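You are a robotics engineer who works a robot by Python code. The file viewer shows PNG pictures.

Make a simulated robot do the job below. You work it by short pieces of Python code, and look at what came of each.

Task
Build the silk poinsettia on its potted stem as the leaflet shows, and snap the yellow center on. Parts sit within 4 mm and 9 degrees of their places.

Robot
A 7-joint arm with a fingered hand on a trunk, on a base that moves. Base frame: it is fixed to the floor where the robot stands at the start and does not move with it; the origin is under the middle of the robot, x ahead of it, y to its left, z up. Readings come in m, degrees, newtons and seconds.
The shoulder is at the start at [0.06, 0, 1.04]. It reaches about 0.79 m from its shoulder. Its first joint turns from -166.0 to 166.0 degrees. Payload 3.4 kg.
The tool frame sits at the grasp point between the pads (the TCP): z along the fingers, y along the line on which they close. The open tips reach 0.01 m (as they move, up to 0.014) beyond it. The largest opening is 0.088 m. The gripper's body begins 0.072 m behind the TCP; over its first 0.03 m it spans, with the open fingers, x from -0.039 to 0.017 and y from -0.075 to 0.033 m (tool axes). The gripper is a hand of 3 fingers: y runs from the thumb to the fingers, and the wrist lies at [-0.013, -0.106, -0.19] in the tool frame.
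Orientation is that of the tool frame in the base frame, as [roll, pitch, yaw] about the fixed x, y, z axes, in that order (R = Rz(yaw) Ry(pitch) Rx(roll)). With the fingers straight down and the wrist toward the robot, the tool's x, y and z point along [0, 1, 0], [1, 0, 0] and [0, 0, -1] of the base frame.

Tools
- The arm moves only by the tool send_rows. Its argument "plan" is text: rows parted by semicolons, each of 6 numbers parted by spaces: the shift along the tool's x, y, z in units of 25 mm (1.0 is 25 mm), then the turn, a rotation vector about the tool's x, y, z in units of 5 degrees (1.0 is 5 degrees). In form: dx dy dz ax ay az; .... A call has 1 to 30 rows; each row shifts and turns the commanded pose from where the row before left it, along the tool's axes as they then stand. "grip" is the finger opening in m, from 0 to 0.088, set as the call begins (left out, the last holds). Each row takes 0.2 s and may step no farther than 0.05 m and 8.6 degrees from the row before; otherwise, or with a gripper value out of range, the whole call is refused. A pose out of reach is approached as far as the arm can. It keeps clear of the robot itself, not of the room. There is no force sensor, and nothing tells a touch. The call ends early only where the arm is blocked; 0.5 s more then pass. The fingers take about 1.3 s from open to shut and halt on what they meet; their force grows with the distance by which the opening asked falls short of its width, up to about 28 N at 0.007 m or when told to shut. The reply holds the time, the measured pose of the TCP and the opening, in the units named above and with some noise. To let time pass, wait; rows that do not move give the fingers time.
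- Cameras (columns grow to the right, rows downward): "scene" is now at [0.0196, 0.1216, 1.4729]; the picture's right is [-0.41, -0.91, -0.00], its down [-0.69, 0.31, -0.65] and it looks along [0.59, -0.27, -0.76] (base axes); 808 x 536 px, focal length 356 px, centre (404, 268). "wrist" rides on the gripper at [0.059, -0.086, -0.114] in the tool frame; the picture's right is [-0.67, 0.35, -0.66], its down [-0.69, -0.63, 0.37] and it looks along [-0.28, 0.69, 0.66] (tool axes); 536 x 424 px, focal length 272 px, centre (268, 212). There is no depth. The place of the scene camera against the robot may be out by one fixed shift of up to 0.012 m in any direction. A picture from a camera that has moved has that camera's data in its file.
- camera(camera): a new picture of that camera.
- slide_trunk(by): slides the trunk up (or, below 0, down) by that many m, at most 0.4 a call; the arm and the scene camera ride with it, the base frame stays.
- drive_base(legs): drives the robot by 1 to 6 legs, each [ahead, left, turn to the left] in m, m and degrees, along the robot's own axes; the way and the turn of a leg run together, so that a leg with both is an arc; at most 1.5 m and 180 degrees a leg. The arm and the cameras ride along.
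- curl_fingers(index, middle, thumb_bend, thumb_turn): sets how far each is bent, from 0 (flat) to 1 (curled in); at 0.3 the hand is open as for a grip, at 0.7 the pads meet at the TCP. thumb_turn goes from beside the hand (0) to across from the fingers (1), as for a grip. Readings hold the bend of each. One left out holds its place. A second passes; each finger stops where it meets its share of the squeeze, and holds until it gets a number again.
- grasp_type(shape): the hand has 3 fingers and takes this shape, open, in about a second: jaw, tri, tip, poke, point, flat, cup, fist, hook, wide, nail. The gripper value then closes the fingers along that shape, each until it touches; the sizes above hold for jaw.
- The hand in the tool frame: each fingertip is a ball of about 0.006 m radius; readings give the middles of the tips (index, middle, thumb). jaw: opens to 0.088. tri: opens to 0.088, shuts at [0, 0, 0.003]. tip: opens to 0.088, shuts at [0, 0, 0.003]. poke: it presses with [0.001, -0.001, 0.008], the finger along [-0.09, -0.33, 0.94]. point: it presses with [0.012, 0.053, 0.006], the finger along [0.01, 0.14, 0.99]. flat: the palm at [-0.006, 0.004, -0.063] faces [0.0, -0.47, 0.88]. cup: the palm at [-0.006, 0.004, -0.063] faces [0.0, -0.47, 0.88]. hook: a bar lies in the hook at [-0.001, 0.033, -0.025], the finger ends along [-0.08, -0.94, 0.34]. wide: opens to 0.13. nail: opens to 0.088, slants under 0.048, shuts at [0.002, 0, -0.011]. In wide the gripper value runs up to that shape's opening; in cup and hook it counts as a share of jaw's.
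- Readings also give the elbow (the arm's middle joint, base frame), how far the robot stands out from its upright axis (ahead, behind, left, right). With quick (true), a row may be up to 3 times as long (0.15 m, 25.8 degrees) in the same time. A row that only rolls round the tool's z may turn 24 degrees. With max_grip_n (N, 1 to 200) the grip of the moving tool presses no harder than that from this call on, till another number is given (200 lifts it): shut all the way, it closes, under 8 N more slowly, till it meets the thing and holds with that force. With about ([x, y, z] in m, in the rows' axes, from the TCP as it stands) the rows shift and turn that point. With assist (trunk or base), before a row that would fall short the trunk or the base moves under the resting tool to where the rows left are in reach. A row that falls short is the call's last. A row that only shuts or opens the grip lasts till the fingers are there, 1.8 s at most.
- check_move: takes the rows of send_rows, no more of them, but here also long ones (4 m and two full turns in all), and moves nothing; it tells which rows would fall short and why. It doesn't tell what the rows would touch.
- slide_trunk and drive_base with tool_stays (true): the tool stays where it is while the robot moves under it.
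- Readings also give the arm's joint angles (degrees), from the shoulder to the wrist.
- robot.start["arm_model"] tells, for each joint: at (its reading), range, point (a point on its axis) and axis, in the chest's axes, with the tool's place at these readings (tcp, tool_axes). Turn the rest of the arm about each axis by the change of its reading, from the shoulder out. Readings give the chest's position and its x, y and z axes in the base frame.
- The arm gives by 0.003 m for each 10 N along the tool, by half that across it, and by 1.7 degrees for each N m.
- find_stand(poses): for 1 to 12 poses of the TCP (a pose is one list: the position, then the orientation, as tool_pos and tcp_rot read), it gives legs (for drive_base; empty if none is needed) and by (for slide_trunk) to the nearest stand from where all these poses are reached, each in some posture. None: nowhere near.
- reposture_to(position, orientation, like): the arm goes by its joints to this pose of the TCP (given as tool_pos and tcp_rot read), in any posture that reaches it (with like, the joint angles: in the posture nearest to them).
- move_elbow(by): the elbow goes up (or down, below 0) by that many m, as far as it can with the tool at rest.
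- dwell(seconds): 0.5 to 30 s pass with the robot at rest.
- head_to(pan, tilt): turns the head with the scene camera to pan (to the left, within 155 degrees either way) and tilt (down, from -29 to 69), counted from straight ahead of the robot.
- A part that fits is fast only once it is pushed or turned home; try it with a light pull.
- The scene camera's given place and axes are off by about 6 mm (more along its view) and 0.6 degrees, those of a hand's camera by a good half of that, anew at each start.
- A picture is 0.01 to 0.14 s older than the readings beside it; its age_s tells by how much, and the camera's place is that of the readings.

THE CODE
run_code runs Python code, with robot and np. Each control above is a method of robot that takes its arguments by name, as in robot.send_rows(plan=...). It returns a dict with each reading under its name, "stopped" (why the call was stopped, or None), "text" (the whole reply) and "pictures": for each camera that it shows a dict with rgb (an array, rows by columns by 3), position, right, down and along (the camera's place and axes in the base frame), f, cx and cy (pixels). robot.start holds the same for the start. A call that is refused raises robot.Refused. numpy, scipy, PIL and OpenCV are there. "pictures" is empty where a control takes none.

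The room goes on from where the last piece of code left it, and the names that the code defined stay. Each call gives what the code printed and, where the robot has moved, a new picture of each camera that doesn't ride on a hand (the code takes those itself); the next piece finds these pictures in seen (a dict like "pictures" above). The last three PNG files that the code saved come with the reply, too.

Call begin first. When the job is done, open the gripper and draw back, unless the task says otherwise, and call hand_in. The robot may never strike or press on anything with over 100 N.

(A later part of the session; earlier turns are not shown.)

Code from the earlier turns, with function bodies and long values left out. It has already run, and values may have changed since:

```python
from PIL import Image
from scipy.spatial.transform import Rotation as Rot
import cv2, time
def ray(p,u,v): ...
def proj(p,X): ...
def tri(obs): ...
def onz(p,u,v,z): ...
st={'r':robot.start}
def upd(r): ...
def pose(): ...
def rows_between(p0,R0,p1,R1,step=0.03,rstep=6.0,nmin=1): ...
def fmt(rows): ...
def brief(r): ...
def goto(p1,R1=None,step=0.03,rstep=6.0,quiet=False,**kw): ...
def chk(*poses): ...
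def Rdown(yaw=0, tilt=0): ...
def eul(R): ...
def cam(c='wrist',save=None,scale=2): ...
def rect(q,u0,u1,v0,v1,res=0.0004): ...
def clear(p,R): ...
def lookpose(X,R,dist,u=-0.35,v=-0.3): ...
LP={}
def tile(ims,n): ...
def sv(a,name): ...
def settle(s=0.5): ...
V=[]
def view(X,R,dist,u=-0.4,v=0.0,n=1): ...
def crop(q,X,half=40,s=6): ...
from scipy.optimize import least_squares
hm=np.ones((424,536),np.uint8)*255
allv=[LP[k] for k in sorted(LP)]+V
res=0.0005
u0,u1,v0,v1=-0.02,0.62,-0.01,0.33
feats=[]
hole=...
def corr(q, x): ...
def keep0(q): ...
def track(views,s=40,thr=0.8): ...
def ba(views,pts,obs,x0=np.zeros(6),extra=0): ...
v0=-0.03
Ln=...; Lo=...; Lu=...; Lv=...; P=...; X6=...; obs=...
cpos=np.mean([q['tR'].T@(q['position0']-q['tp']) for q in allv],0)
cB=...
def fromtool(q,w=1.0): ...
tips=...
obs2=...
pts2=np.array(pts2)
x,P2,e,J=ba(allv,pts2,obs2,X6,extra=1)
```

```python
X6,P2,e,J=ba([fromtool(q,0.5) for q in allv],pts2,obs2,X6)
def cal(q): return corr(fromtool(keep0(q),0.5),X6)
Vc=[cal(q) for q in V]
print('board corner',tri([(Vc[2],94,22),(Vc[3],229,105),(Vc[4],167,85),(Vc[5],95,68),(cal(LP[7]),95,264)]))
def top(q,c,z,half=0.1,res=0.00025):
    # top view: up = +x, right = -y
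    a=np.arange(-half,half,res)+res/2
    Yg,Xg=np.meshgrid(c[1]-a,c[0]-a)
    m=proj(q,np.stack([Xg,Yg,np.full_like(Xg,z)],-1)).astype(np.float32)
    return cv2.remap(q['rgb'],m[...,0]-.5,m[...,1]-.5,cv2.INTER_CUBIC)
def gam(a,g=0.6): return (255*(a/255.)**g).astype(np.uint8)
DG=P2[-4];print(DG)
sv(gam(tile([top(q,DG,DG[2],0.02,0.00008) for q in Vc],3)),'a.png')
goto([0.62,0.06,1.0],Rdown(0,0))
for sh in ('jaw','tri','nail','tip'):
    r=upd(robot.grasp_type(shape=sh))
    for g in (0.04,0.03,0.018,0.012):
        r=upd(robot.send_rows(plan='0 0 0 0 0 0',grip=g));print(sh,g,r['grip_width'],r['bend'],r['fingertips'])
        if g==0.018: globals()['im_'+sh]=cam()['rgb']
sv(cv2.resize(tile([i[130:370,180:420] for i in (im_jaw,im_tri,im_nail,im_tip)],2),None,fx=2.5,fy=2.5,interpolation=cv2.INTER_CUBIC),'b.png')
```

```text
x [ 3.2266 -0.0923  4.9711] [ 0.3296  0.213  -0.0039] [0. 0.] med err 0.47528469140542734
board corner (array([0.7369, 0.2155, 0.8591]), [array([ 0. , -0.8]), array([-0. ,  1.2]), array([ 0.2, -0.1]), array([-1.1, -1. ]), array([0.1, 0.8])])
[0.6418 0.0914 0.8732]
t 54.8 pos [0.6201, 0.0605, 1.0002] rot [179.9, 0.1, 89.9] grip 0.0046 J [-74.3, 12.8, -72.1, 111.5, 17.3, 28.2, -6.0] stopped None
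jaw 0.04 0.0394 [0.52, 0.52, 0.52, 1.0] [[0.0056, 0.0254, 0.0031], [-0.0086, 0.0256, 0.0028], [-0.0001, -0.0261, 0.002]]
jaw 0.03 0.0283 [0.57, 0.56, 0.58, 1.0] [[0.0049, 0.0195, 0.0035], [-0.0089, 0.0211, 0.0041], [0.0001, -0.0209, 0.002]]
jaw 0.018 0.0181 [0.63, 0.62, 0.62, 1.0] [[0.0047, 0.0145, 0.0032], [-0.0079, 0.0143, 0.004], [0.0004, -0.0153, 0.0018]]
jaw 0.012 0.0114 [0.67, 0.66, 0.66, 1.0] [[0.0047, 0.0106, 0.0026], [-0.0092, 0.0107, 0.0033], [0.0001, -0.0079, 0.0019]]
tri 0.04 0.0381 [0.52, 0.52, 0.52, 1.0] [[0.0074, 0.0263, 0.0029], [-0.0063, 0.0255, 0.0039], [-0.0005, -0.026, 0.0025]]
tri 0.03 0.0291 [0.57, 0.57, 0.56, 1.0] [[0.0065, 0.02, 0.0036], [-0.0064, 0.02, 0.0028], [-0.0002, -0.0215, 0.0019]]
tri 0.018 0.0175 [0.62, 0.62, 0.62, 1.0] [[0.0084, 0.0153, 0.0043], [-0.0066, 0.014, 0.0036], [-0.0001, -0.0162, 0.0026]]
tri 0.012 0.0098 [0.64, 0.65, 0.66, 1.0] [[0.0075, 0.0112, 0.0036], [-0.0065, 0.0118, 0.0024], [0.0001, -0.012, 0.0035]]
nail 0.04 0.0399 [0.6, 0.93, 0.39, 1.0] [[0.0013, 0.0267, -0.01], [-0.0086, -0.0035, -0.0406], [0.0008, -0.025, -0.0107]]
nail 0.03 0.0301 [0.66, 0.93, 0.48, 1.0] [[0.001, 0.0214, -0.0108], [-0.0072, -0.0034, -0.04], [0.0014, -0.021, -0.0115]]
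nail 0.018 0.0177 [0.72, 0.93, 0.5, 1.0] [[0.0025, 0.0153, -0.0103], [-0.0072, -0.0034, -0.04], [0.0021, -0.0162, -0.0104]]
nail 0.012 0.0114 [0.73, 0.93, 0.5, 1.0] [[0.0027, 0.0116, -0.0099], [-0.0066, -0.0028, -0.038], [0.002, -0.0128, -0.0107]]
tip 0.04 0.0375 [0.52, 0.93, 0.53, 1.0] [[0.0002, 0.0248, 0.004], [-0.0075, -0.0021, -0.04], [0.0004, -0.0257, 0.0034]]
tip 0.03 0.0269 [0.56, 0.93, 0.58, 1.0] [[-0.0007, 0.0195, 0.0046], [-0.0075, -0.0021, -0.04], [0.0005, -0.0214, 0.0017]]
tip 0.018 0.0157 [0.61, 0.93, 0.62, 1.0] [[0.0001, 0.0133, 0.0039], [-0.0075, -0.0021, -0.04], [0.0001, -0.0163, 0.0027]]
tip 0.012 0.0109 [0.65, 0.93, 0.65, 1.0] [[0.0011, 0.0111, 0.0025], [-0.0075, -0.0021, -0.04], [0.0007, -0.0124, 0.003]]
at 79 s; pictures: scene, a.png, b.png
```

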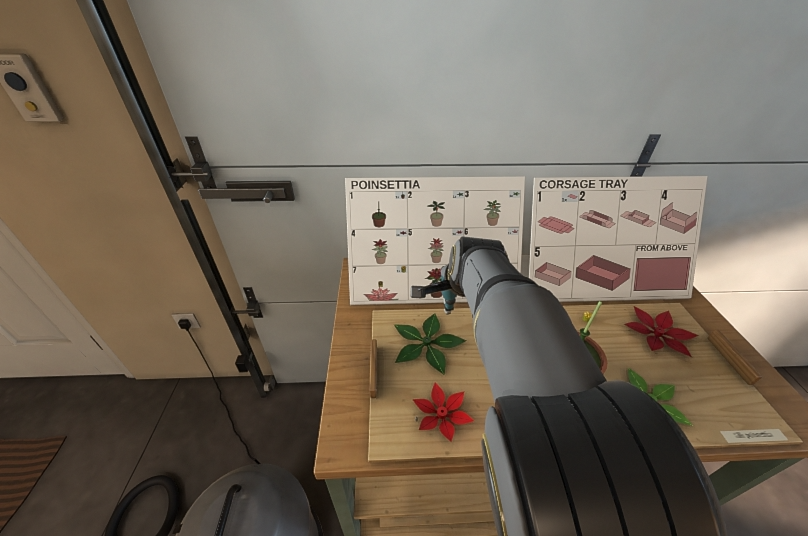

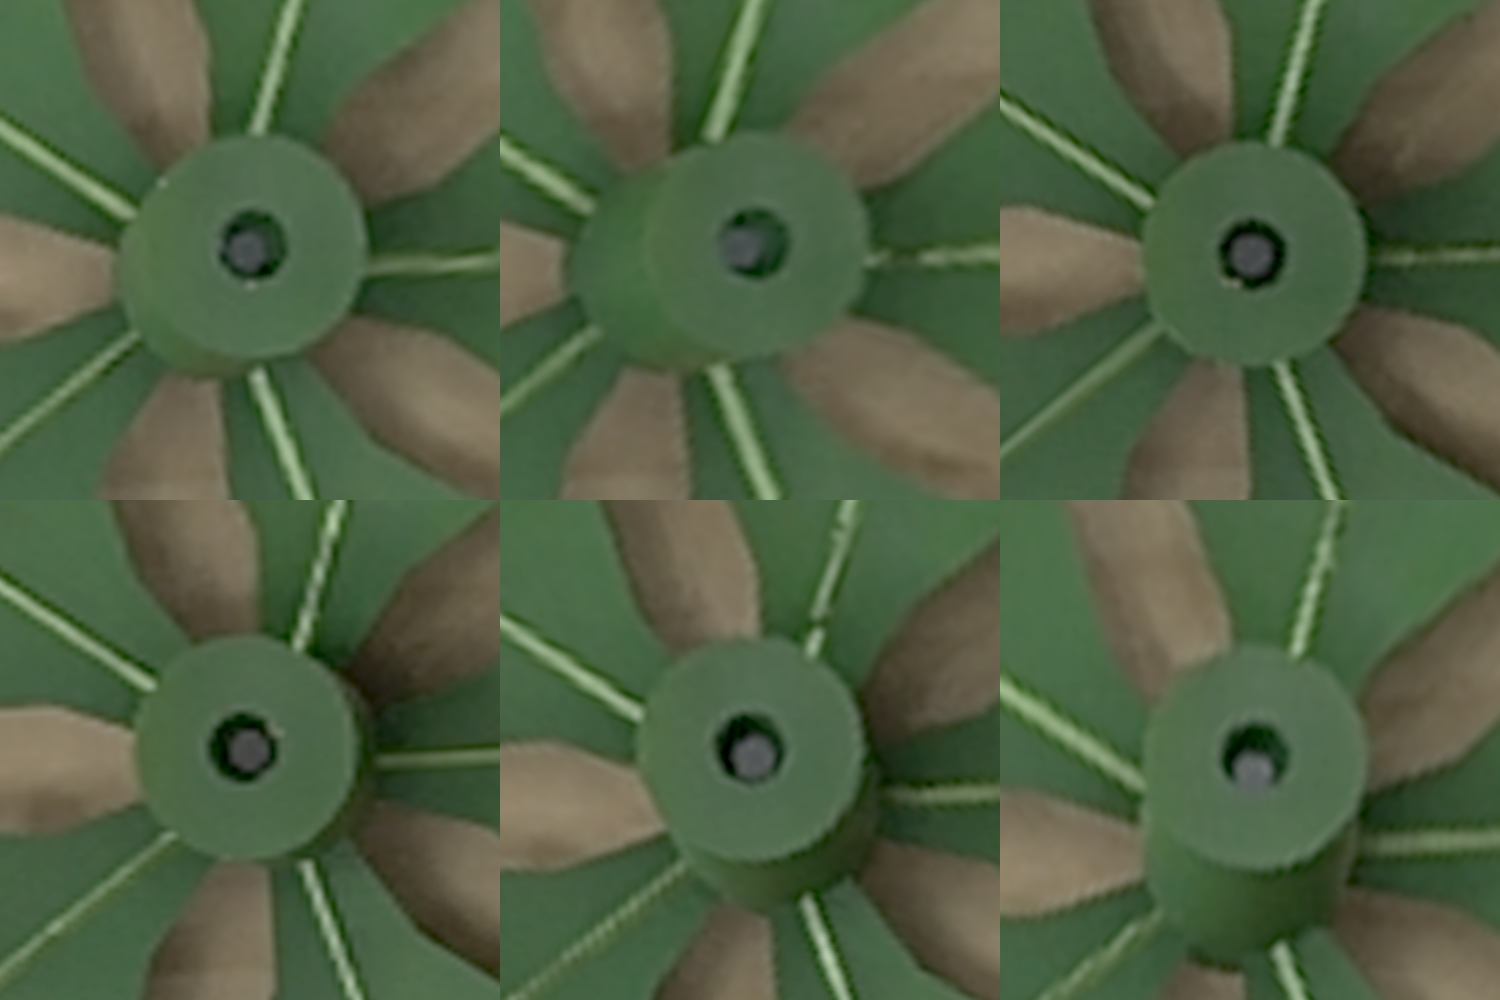

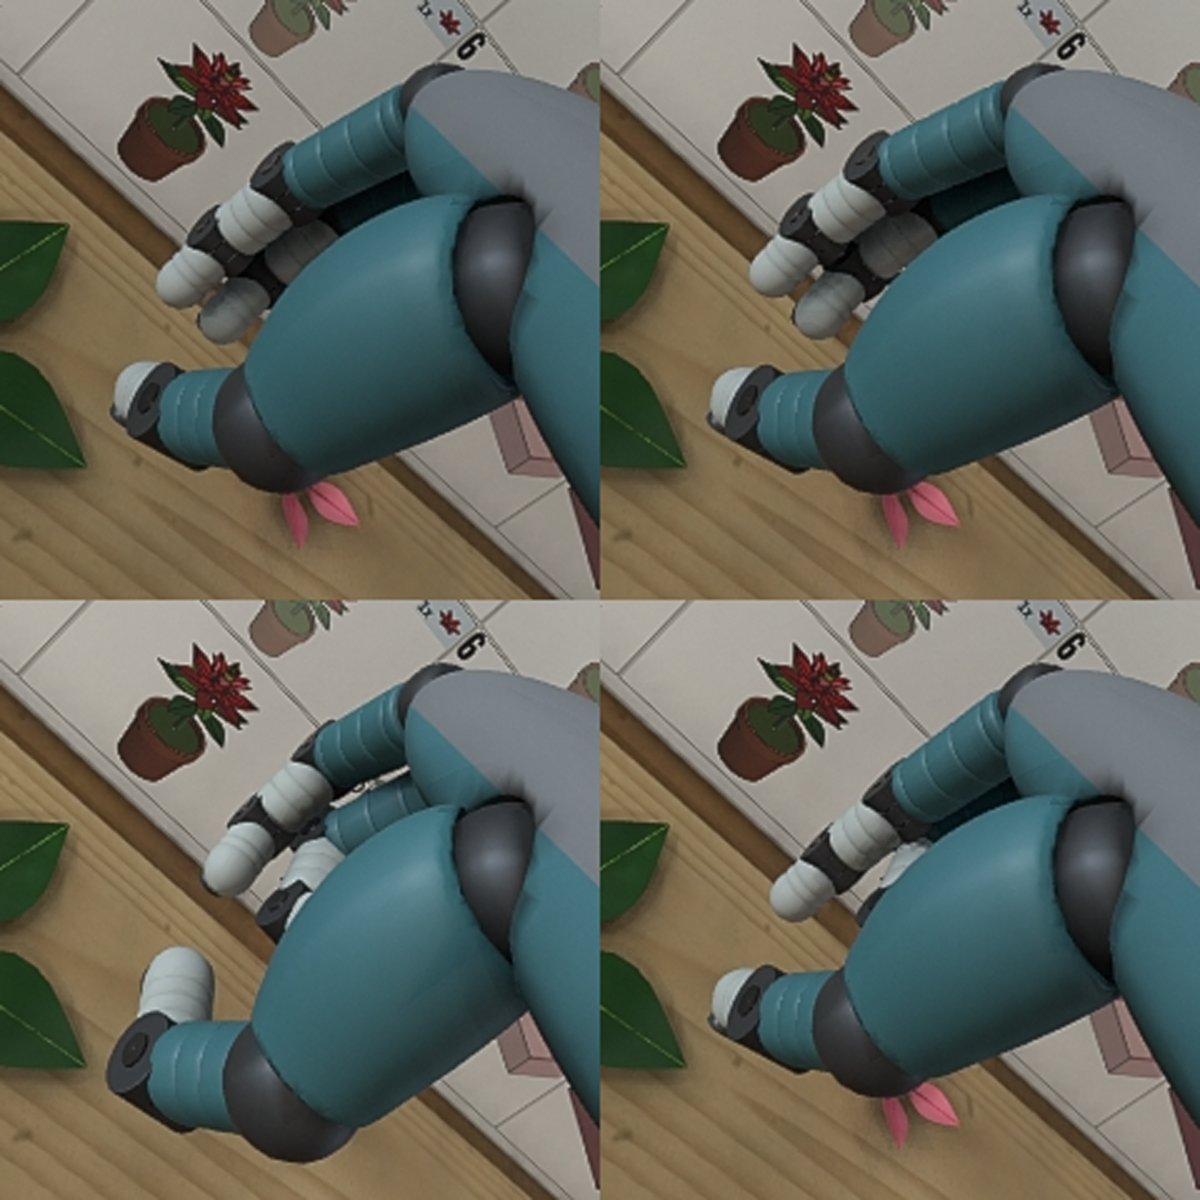

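```python
upd(robot.grasp_type(shape='tri'))
upd(robot.send_rows(plan='0 0 0 0 0 0',grip=0.018))
goto([0.58,0.04,1.12],Rdown(0,0))
r=upd(robot.drive_base(legs=[[0,-0.15,0]],tool_stays=True));print(r['text'])
upd(robot.head_to(pan=-12,tilt=52))
_cam=cam
def cam(c='wrist',save=None,scale=2):
    q=_cam(c,save,scale)
    return cal(q) if c=='wrist' else q
goto([0.46,-0.1,1.15],Rdown(-30,0))
settle();T1=cam(save='a.png')
goto([0.44,-0.2,1.15],Rdown(10,0))
settle();T2=cam(save='b.png')
```

```text
t 83.4 pos [0.58, 0.0395, 1.1203] rot [179.8, -0.2, 89.8] grip 0.0172 J [-117.3, 18.3, -124.7, 103.8, 22.8, 50.5, -12.6] stopped None
time_s: 87.0
tool_pos: [0.5793, 0.0433, 1.1201]
tcp_rot: [179.8, -0.3, 89.8]
grip_width: 0.0172
shape: tri
bend: [0.61, 0.62, 0.62, 1.0]
fingertips: [[0.0079, 0.0146, 0.0045], [-0.007, 0.0146, 0.0033], [0.0006, -0.0155, 0.0035]]
joint angles: [-106.6, 26.7, -98.1, 93.3, 20.9, 53.9, 9.8]
elbow: [0.1688, -0.0287, 1.2753]
trunk travel left (down, up): [-0.513, 0.077]
robot x, y, heading: [0.1093, -0.145, -0.0]
stands out: [0.519, 0.248, 0.271, 0.27]
chest position: [0.1092, -0.1443, 1.0396]
chest axes: [[1.0, -0.0018, 0.0005], [0.0018, 1.0, -0.001], [-0.0005, 0.001, 1.0]]
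head pan, tilt: [0.0, 39.9]
t 90.9 pos [0.4606, -0.1013, 1.1508] rot [179.9, 0.1, 60.1] grip 0.0172 J [-80.1, -38.4, -32.4, 114.8, -56.0, 91.1, 77.2] stopped None
t 93.4 pos [0.4401, -0.1994, 1.1495] rot [179.8, -0.4, 99.9] grip 0.0172 J [-77.8, -70.8, -34.7, 118.2, -57.4, 88.9, 26.5] stopped None
at 94 s; pictures: scene, a.png, b.png
```

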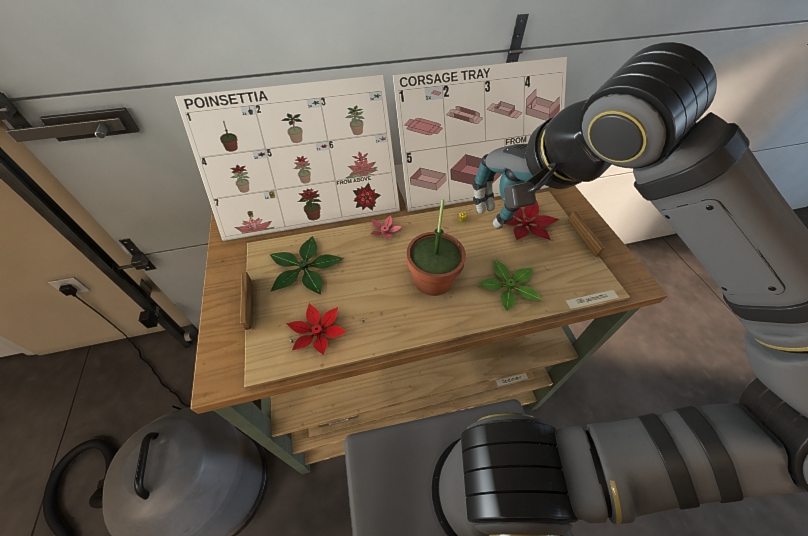

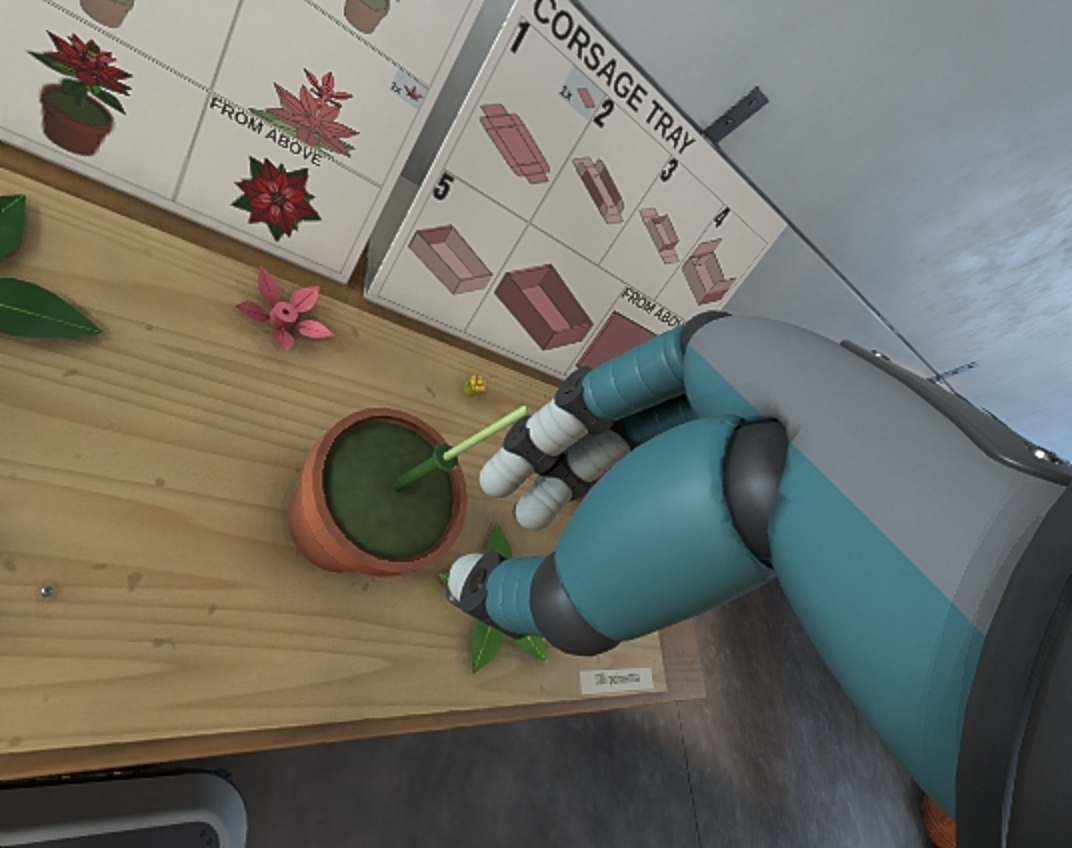

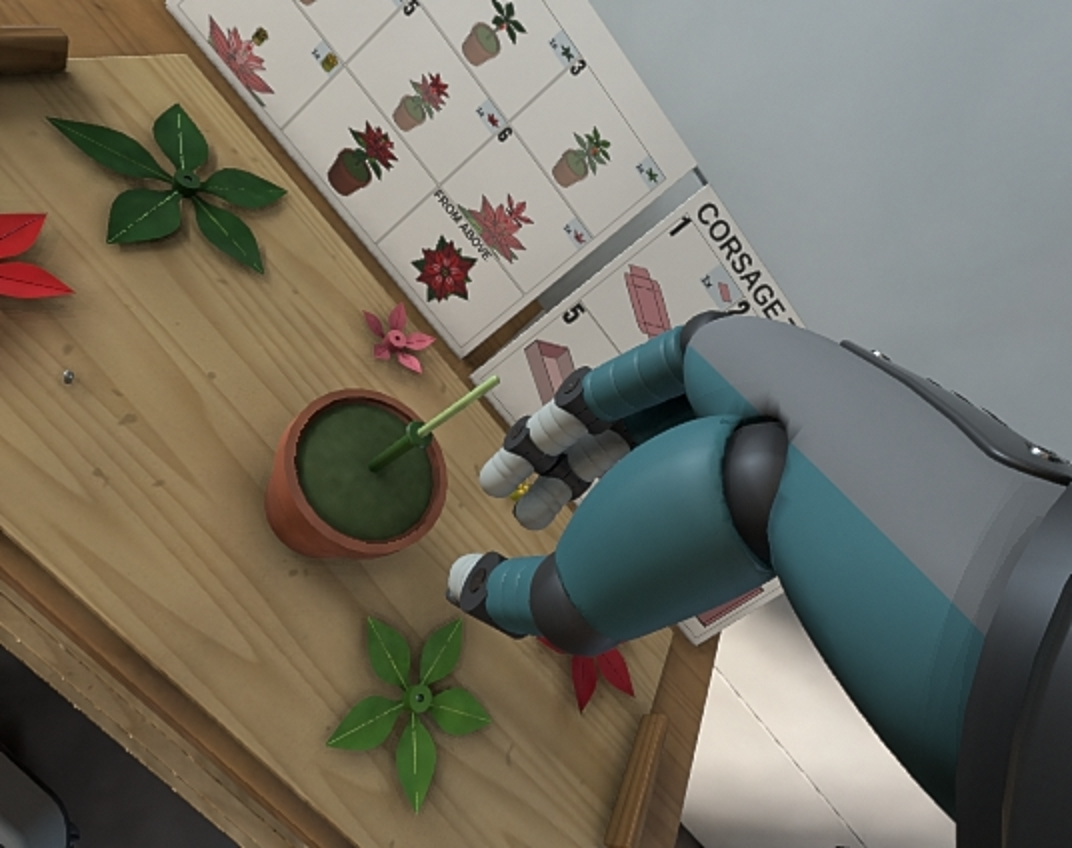

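```python
S3=seen['scene']
ST,e=tri([(T1,262.3,205.5),(T2,248.3,190)]);print('top',ST,e)
print('collar',tri([(T1,223.5,227.5),(T2,211,216)]))
print('soil',tri([(T1,199,243.5),(T2,186.5,234)]))
print('pink',tri([(T1,142.7,156),(T2,198.3,169.3)]))
print('scene',proj(S3,ST),proj(S3,DG),proj(T2,DG))
TS=[]
for R,d in [(Rdown(20,15),0.185),(Rdown(-15,25),0.185),(Rdown(-55,15),0.185)]:
    P=lookpose(ST-[0,0,0.01],R,d,-0.35,-0.2);print(P,R.T@(ST-P),R.T@(ST-[0,0,0.08]-P))
```

```text
top [ 0.5546 -0.1719  1.0786] [array([ 0.3, -0.3]), array([-0.4,  0.1])]
collar (array([ 0.5553, -0.1717,  1.0069]), [array([-0.,  0.]), array([ 0., -0.])])
soil (array([ 0.5534, -0.1723,  0.9468]), [array([-0.1,  0.2]), array([ 0.2, -0.1])])
pink (array([ 0.7085, -0.0969,  0.8737]), [array([-0.1,  0.1]), array([ 0.2, -0.1])])
scene [449.32   200.1463] [310.2712 264.0196] [94.2508 89.4861]
[ 0.5436 -0.2557  1.0856] [0.0749 0.0359 0.0169] [0.0749 0.0152 0.0941]
[ 0.4953 -0.2336  1.0785] [0.0749 0.0375 0.0175] [0.0749 0.0037 0.09  ]
[ 0.4709 -0.1829  1.0856] [0.0749 0.0359 0.0169] [0.0749 0.0152 0.0941]
at 94 s; pictures: none, as the robot has not moved
```

```python
for R,d in [(Rdown(20,15),0.17),(Rdown(-15,20),0.17),(Rdown(-55,15),0.17)]:
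    P=lookpose(ST-[0,0,0.01],R,d,-0.35,-0.2)
    r=goto(P,R);settle();TS.append(cam())
def side(q,c,hw=0.015,z0=-0.09,z1=0.01,res=0.0001):
    d=np.array(c)-q['position'];d[2]=0;d/=np.linalg.norm(d);rt=np.array([d[1],-d[0],0])
    A,Z=np.meshgrid(np.arange(-hw,hw,res)+res/2,np.arange(z1,z0,-res)-res/2)
    m=proj(q,np.array(c)+A[...,None]*rt+Z[...,None]*np.array([0,0,1.])).astype(np.float32)
    return cv2.remap(q['rgb'],m[...,0]-.5,m[...,1]-.5,cv2.INTER_CUBIC),rt
ss=[side(q,ST) for q in TS+[T1,T2]];print([s[1] for s in ss])
sv(tile([s[0] for s in ss],5),'a.png');sv(tile([q['rgb'] for q in TS],3),'b.png')
print(st['r']['elbow'])
```

```text
t 95.5 pos [0.5548, -0.2507, 1.0763] rot [165.3, 0.2, 110.0] grip 0.0172 J [-72.6, -69.1, -62.5, 117.4, -56.8, 51.1, -1.9] stopped None
t 98.4 pos [0.508, -0.2356, 1.0761] rot [159.9, -0.2, 74.9] grip 0.0172 J [-5.5, -36.6, -17.5, 141.4, -35.1, 19.0, 28.5] stopped None
t 100.8 pos [0.4811, -0.1918, 1.0759] rot [165.0, -0.1, 35.1] grip 0.0172 J [23.1, -31.3, 31.4, 132.7, -36.9, 53.5, 79.8] stopped None
[array([ 0.4664, -0.8846,  0.    ]), array([-0.1372, -0.9906,  0.    ]), array([-0.7431, -0.6692,  0.    ]), array([-0.7642, -0.645 ,  0.    ]), array([-0.0634, -0.998 ,  0.    ])]
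[0.075, -0.0871, 1.2779]
at 101 s; pictures: scene, a.png, b.png
```

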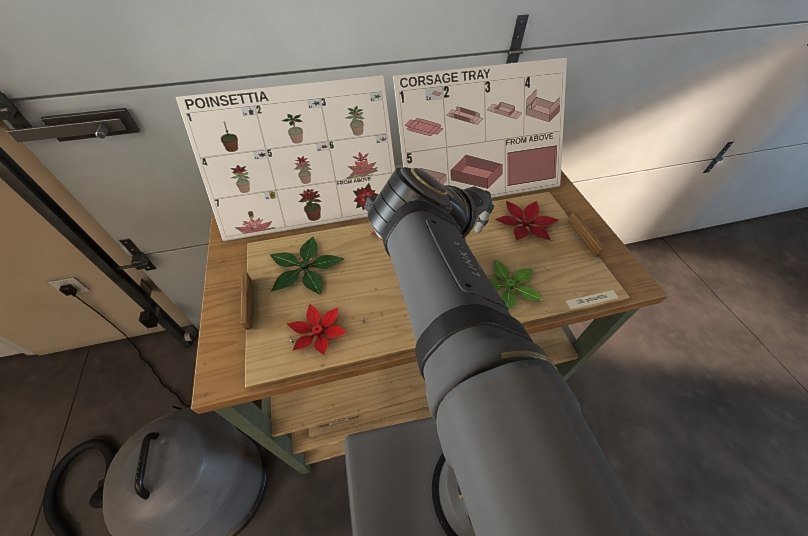

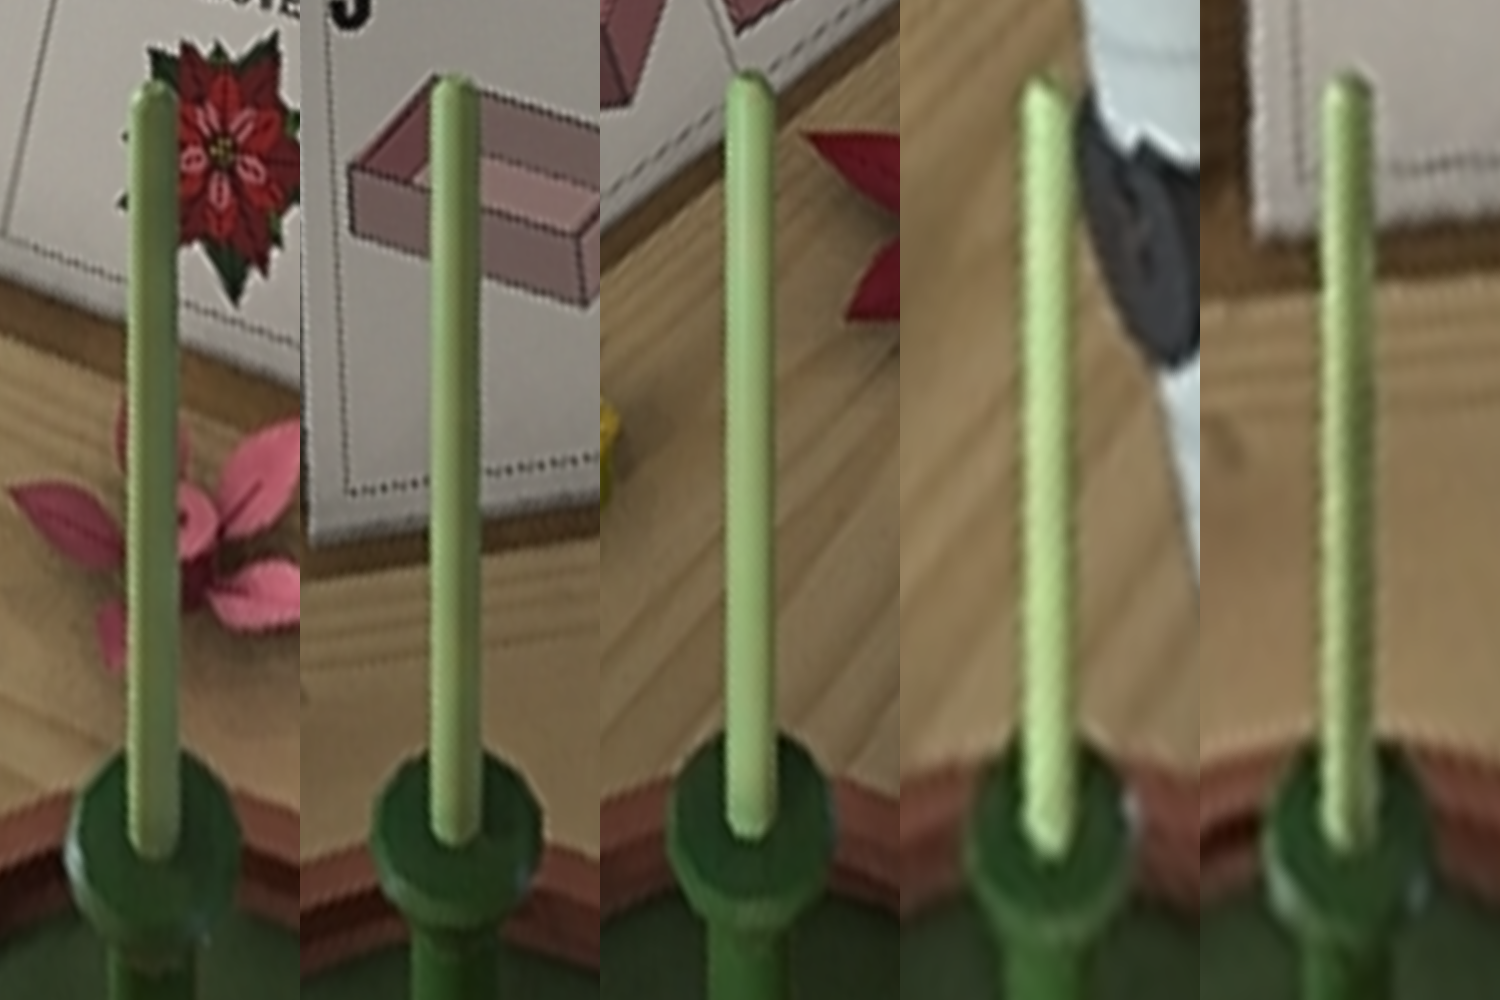

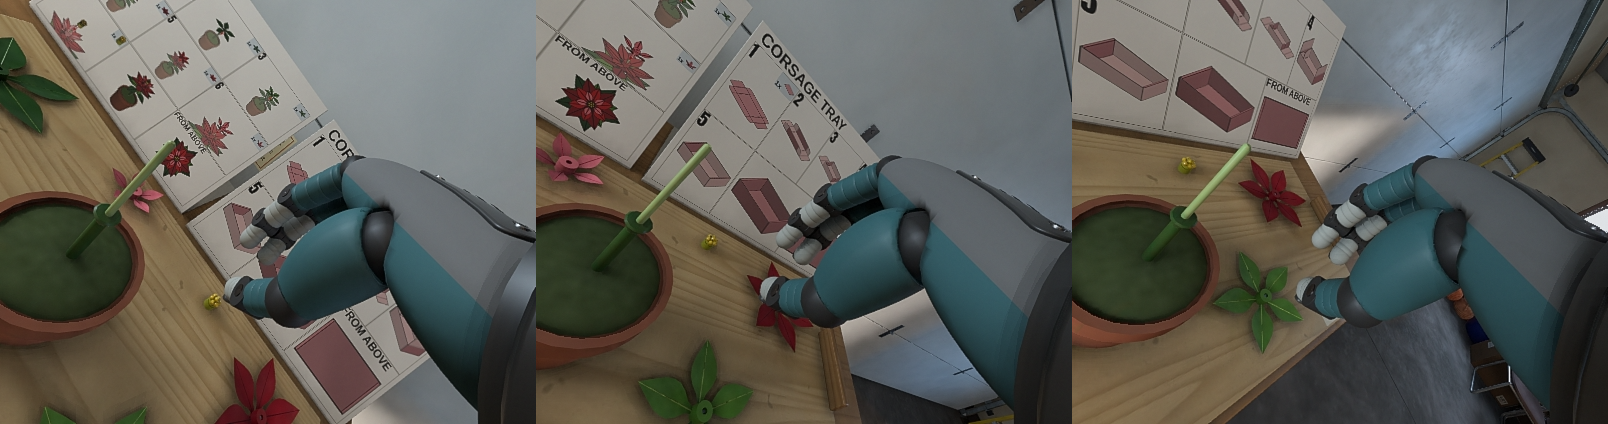

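```python
ST=np.array([0.5549,-0.1722,1.0805]);ZC=1.0066
def rel(d,dyaw=0,step=0.01,quiet=False,wait=0.5,**kw):
    p0,R0=pose();R1=Rot.from_euler('z',dyaw,degrees=True).as_matrix()@R0
    rows=rows_between(p0,R0,p0+np.array(d,float),R1,step,3.0)
    r=upd(robot.send_rows(plan=fmt(rows),**kw))
    if r['stopped']: print('STOP',r['text'])
    elif wait: r=settle(wait)
    if not quiet: brief(r)
    return r
def mark(im,pts,col=(255,255,0),r=8):
    im=im.copy()
    for x,y in pts:
        x=int(round(x));y=int(round(y));cv2.line(im,(x-r,y),(x+r,y),col,1);cv2.line(im,(x,y-r),(x,y+r),col,1)
    return im
def hubview(q,c,half=0.02,res=0.00008,rad=0.009):
    im=gam(top(q,c,c[2],half,res));n=im.shape[0]/2
    for a in np.arange(0,360,15):
        cv2.circle(im,(int(n+rad/res*np.cos(np.radians(a))),int(n+rad/res*np.sin(np.radians(a)))),1,(255,255,0),-1)
    return mark(im,[(n,n)])
goto([0.48,-0.17,1.14],Rdown(-35,0),quiet=True)
goto([0.56,0.03,1.12],Rdown(-10,0),quiet=True)
goto([0.635,0.07,0.95],Rdown(-15,0),grip=0.034);settle();A1=cam()
goto([DG[0],DG[1],0.905],Rdown(20.7,0));settle();A2=cam(save='b.png')
sv(tile([hubview(A1,DG),hubview(A2,DG)],2),'a.png')
```

```text
t 108.3 pos [0.6349, 0.0711, 0.9498] rot [179.9, 0.1, 75.2] grip 0.0323 J [-12.2, 27.1, 25.9, 94.2, -55.8, 47.9, 82.1] stopped None
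t 110.8 pos [0.6427, 0.0905, 0.9049] rot [179.7, -0.1, 110.6] grip 0.033 J [2.7, 33.0, 36.3, 98.7, -55.6, 24.0, 47.8] stopped None
at 111 s; pictures: scene, b.png, a.png
```

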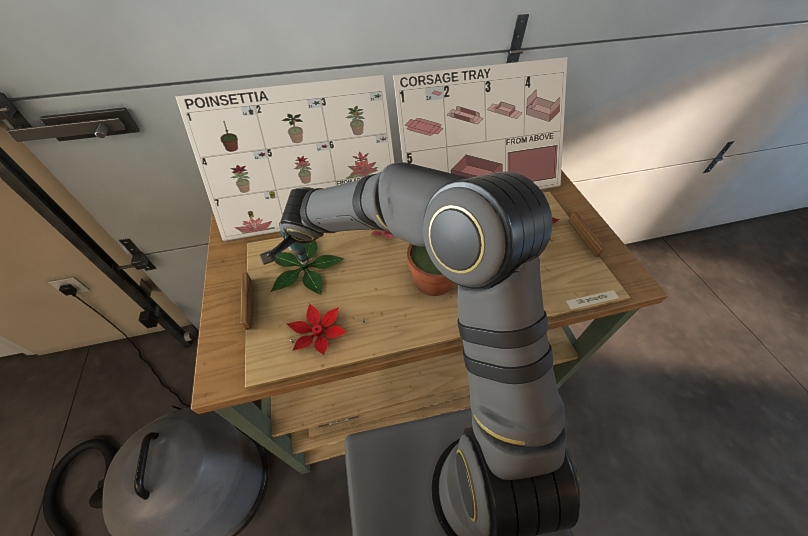

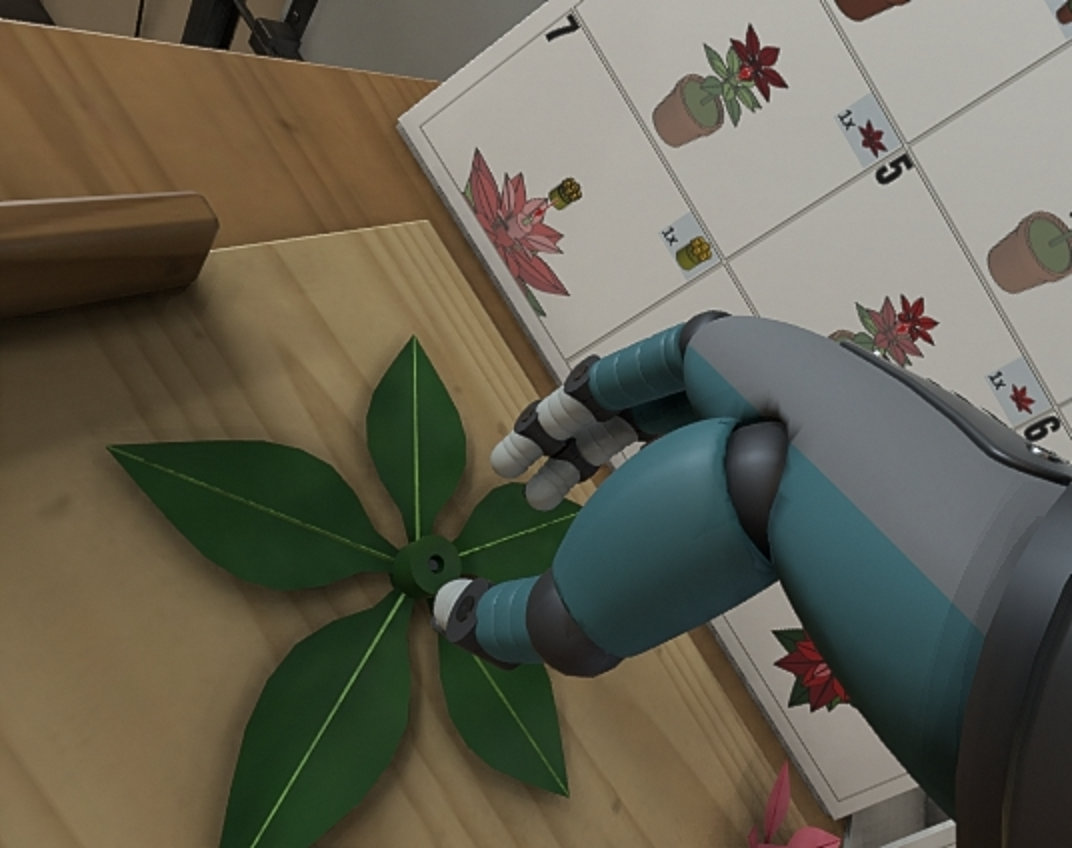

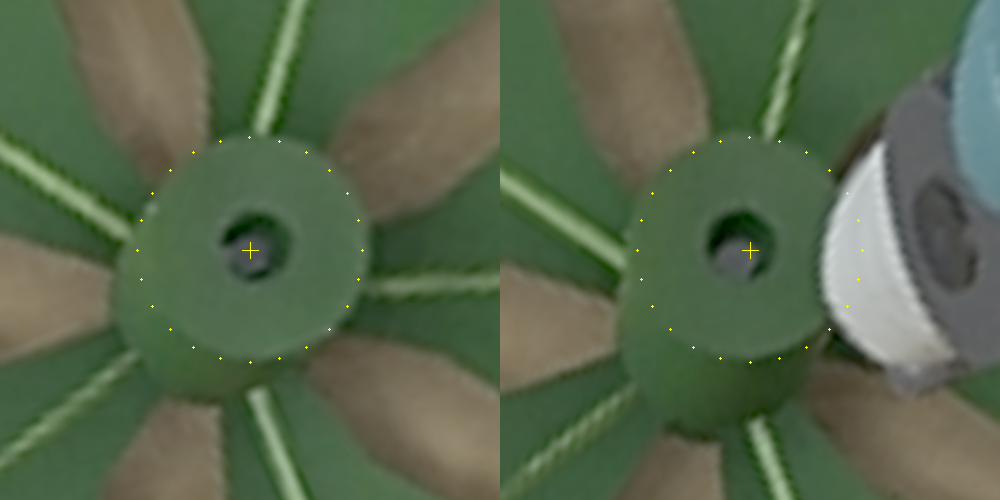

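```python
DG=DG+[0.0005,0.0002,0]
R=Rdown(20.7,0)
tgt=DG-R@np.array([0.0003,0.0008,0]);tgt[2]=0.882
goto(tgt,R,step=0.008);r=settle();brief(r)
tgt[2]=0.8732
goto(tgt,R,step=0.004);r=settle();brief(r);print(r['fingertips'])
A3=cam()
def zoom(q,box=(190,210,320,330),s=7,g=0.7):
    return gam(np.array(Image.fromarray(q['rgb']).crop(box).resize(((box[2]-box[0])*s,(box[3]-box[1])*s),Image.BICUBIC)),g)
def zmark(q,Xs,box=(190,210,320,330),s=7):
    return mark(zoom(q,box,s),[(proj(q,X)-box[:2])*s for X in Xs])
p0,R0=pose()
sv(zmark(A3,[DG]+[p0+R0@np.array(t) for t in r['fingertips']]),'a.png')
```

```text
t 112.6 pos [0.641, 0.0902, 0.8807] rot [180.0, 0.3, 110.6] grip 0.033 J [-1.2, 34.8, 31.5, 99.3, -59.8, 21.2, 52.8] stopped None
t 113.1 pos [0.6409, 0.0902, 0.8806] rot [180.0, 0.3, 110.7] grip 0.033 J [-1.2, 34.9, 31.5, 99.4, -59.8, 21.2, 52.8] stopped None
t 114.1 pos [0.6427, 0.0905, 0.8754] rot [-179.9, -0.4, 110.6] grip 0.0325 J [-1.5, 35.8, 30.9, 99.1, -60.2, 20.3, 53.3] stopped None
t 114.6 pos [0.6426, 0.0904, 0.8752] rot [-179.9, -0.4, 110.7] grip 0.0344 J [-1.6, 35.7, 30.8, 99.2, -60.2, 20.2, 53.4] stopped None
[[0.0074, 0.0235, 0.0035], [-0.0073, 0.0231, 0.0028], [0.0006, -0.0233, 0.002]]
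at 115 s; pictures: scene, a.png
```

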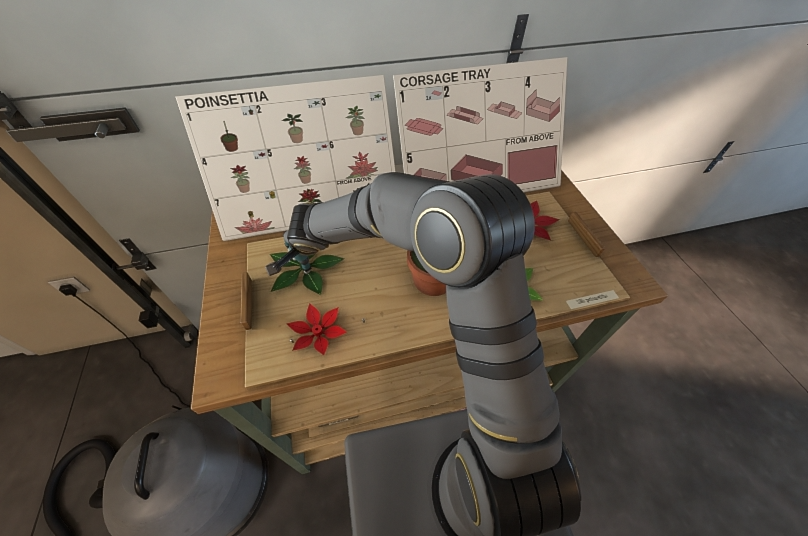

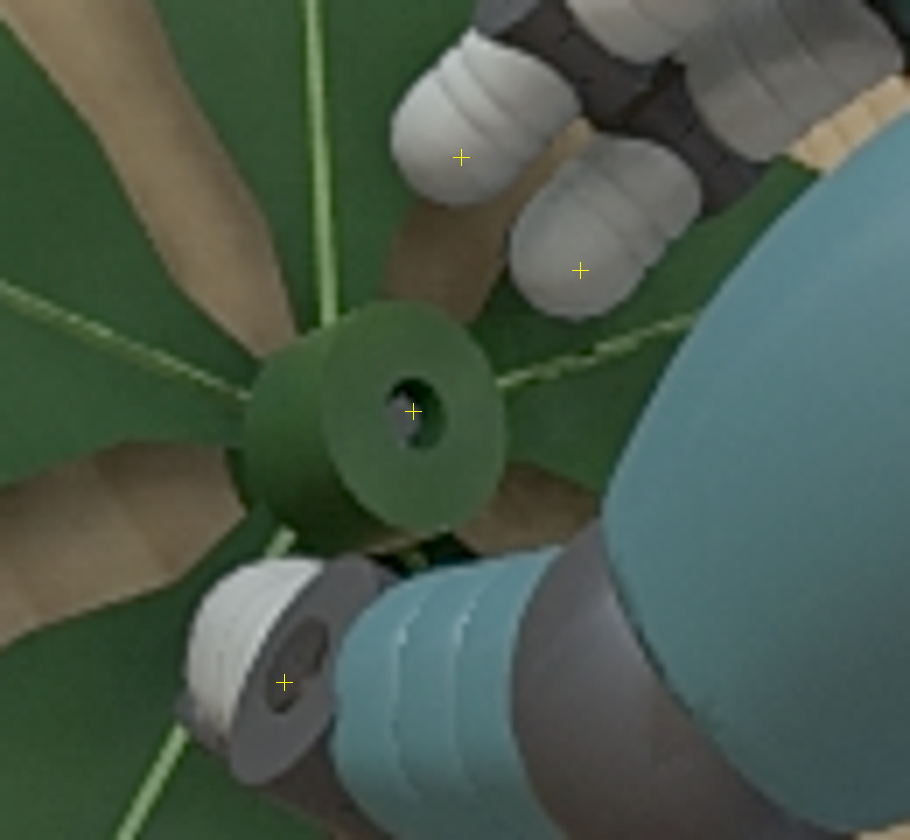

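```python
cBt=cB@Rot.from_rotvec(X6[3:]).as_matrix();cpt=cpos+cB@X6[:3]
def tcam(q):
    o=dict(q);o.update(position=cpt,right=cBt[:,0],down=cBt[:,1],along=cBt[:,2]);return o
def tpose(q):
    R=np.stack([q['right'],q['down'],q['along']],1)@cBt.T
    return q['position']-R@cpt,R
def show(q,name=''):
    p,R=tpose(q);print(name,'fused',p,np.array(eul(R)),'read',q['tp'],'cam-read mm',(p-q['tp'])*2000)
for n in 'A1','A2','A3': show(globals()[n],n)
p,R_=tpose(A3);print('hub in tool',R_.T@(DG-p))
sv(zmark(tcam(A3),r['fingertips']),'a.png')
print(st['r']['text'])
```

```text
A1 fused [0.6355 0.0713 0.9508] [179.9288   0.1191  75.2019] read [0.6349 0.0711 0.9499] cam-read mm [1.2141 0.4525 1.8932]
A2 fused [0.6427 0.0923 0.9058] [179.6767  -0.1026 110.6684] read [0.6422 0.0918 0.906 ] cam-read mm [ 1.0868  0.9656 -0.4104]
A3 fused [0.6425 0.091  0.8751] [-179.9088   -0.4024  110.6821] read [0.6426 0.0904 0.8752] cam-read mm [-0.1469  1.2966 -0.2536]
hub in tool [ 0.0006 -0.      0.0019]
time_s: 114.6
tool_pos: [0.6426, 0.0904, 0.8752]
tcp_rot: [-179.9, -0.4, 110.7]
grip_width: 0.0344
shape: tri
bend: [0.55, 0.55, 0.54, 1.0]
fingertips: [[0.0074, 0.0235, 0.0035], [-0.0073, 0.0231, 0.0028], [0.0006, -0.0233, 0.002]]
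joint angles: [-1.6, 35.7, 30.8, 99.2, -60.2, 20.2, 53.4]
elbow: [0.3434, -0.1222, 1.2337]
trunk travel left (down, up): [-0.513, 0.077]
robot x, y, heading: [0.1093, -0.1449, -0.0]
stands out: [0.588, 0.248, 0.275, 0.27]
chest position: [0.1082, -0.1449, 1.0398]
chest axes: [[1.0, -0.0018, 0.0003], [0.0018, 1.0, -0.0008], [-0.0003, 0.0008, 1.0]]
head pan, tilt: [-11.9, 51.9]
at 115 s; pictures: a.png
```

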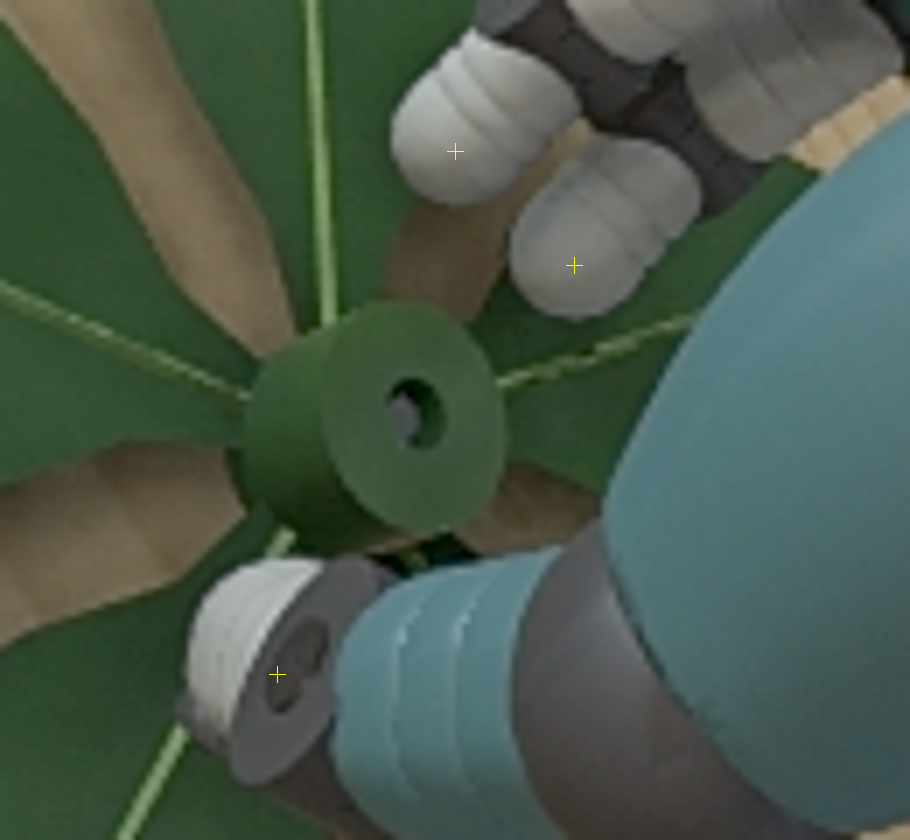

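```python
r=rel(R@np.array([0.0003,-0.0007,0.0024]));A4=cam();show(A4)
r=upd(robot.send_rows(plan='0 0 0 0 0 0',grip=0.0,max_grip_n=7));r=settle(1.0);brief(r);print(r['fingertips'],r['bend'])
A5=cam();show(A5)
sv(tile([zmark(A4,[DG]),zmark(A5,[DG])],2),'a.png')
```

```text
t 115.8 pos [0.6426, 0.0905, 0.8753] rot [179.9, -0.3, 110.7] grip 0.0334 J [-1.8, 35.7, 30.5, 99.3, -60.6, 19.9, 53.8] stopped None
 fused [0.6425 0.0909 0.8755] [179.8988  -0.3641 110.6722] read [0.6426 0.0905 0.8753] cam-read mm [-0.1301  0.7321  0.3943]
t 117.7 pos [0.6417, 0.0924, 0.874] rot [180.0, -0.4, 110.7] grip 0.0083 J [-1.8, 35.8, 30.5, 99.3, -60.5, 19.9, 53.8] stopped None
[[0.0074, 0.0075, 0.0031], [-0.0079, 0.0092, 0.0028], [-0.0002, -0.0143, 0.0023]] [0.67, 0.68, 0.63, 1.0]
 fused [0.6418 0.0922 0.8743] [179.9998  -0.4626 110.6928] read [0.6417 0.0924 0.874 ] cam-read mm [ 0.1315 -0.4863  0.5445]
at 118 s; pictures: scene, a.png
```

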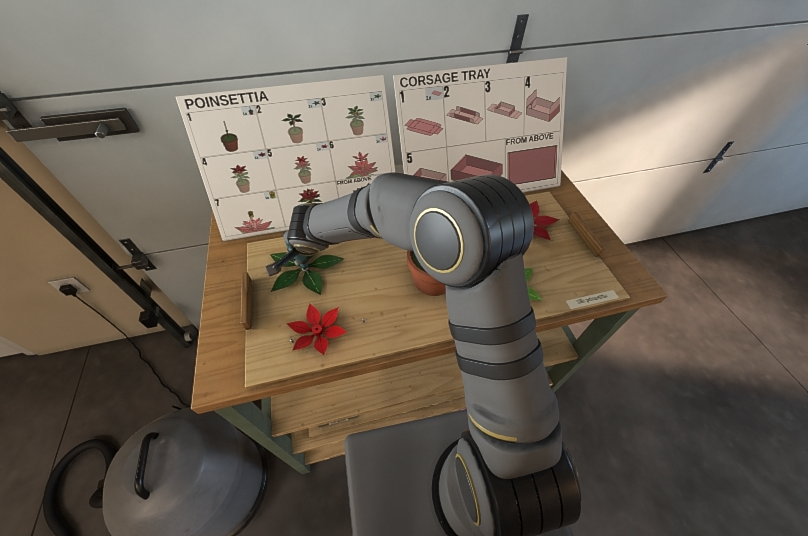

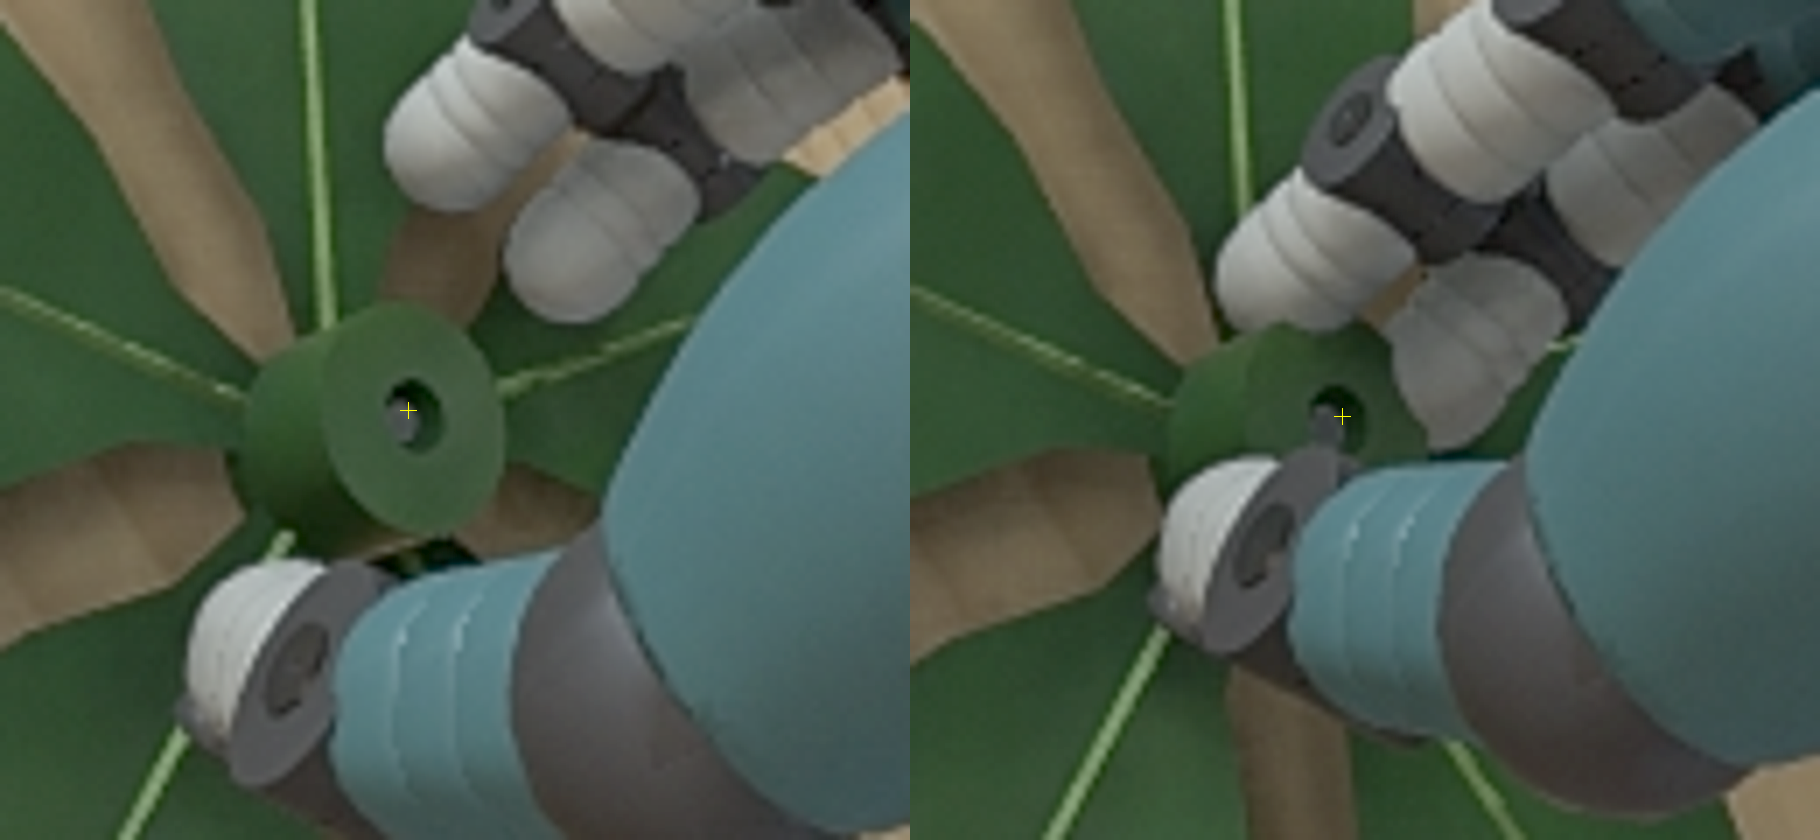

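```python
r=rel([0,0,0.003],step=0.0015);print(r['fingertips']);A6=cam();show(A6)
r=rel([0,0,0.004],step=0.002);print(r['fingertips']);A7=cam(save='b.png');show(A7)
sv(tile([zmark(A6,[DG]),zmark(A7,[DG])],2),'a.png')
```

```text
t 118.9 pos [0.6415, 0.0927, 0.8748] rot [-179.7, -0.3, 110.6] grip 0.0079 J [-1.7, 35.5, 30.7, 99.4, -60.2, 20.2, 53.5] stopped None
[[0.0074, 0.0075, 0.0031], [-0.0079, 0.0092, 0.0028], [-0.0002, -0.0143, 0.0023]]
 fused [0.6419 0.0924 0.8752] [-179.739    -0.3492  110.6514] read [0.6415 0.0927 0.8748] cam-read mm [ 0.8159 -0.6447  0.848 ]
t 120.2 pos [0.6408, 0.0923, 0.8782] rot [-179.8, -0.5, 110.6] grip 0.0082 J [-1.1, 35.2, 31.5, 99.3, -59.4, 20.7, 52.5] stopped None
[[0.0074, 0.0075, 0.0031], [-0.0079, 0.0092, 0.0028], [-0.0008, -0.0142, 0.0022]]
 fused [0.6416 0.0908 0.8785] [-179.7981   -0.4186  110.6219] read [0.6408 0.0923 0.8782] cam-read mm [ 1.666  -3.0483  0.5376]
at 120 s; pictures: scene, b.png, a.png
```

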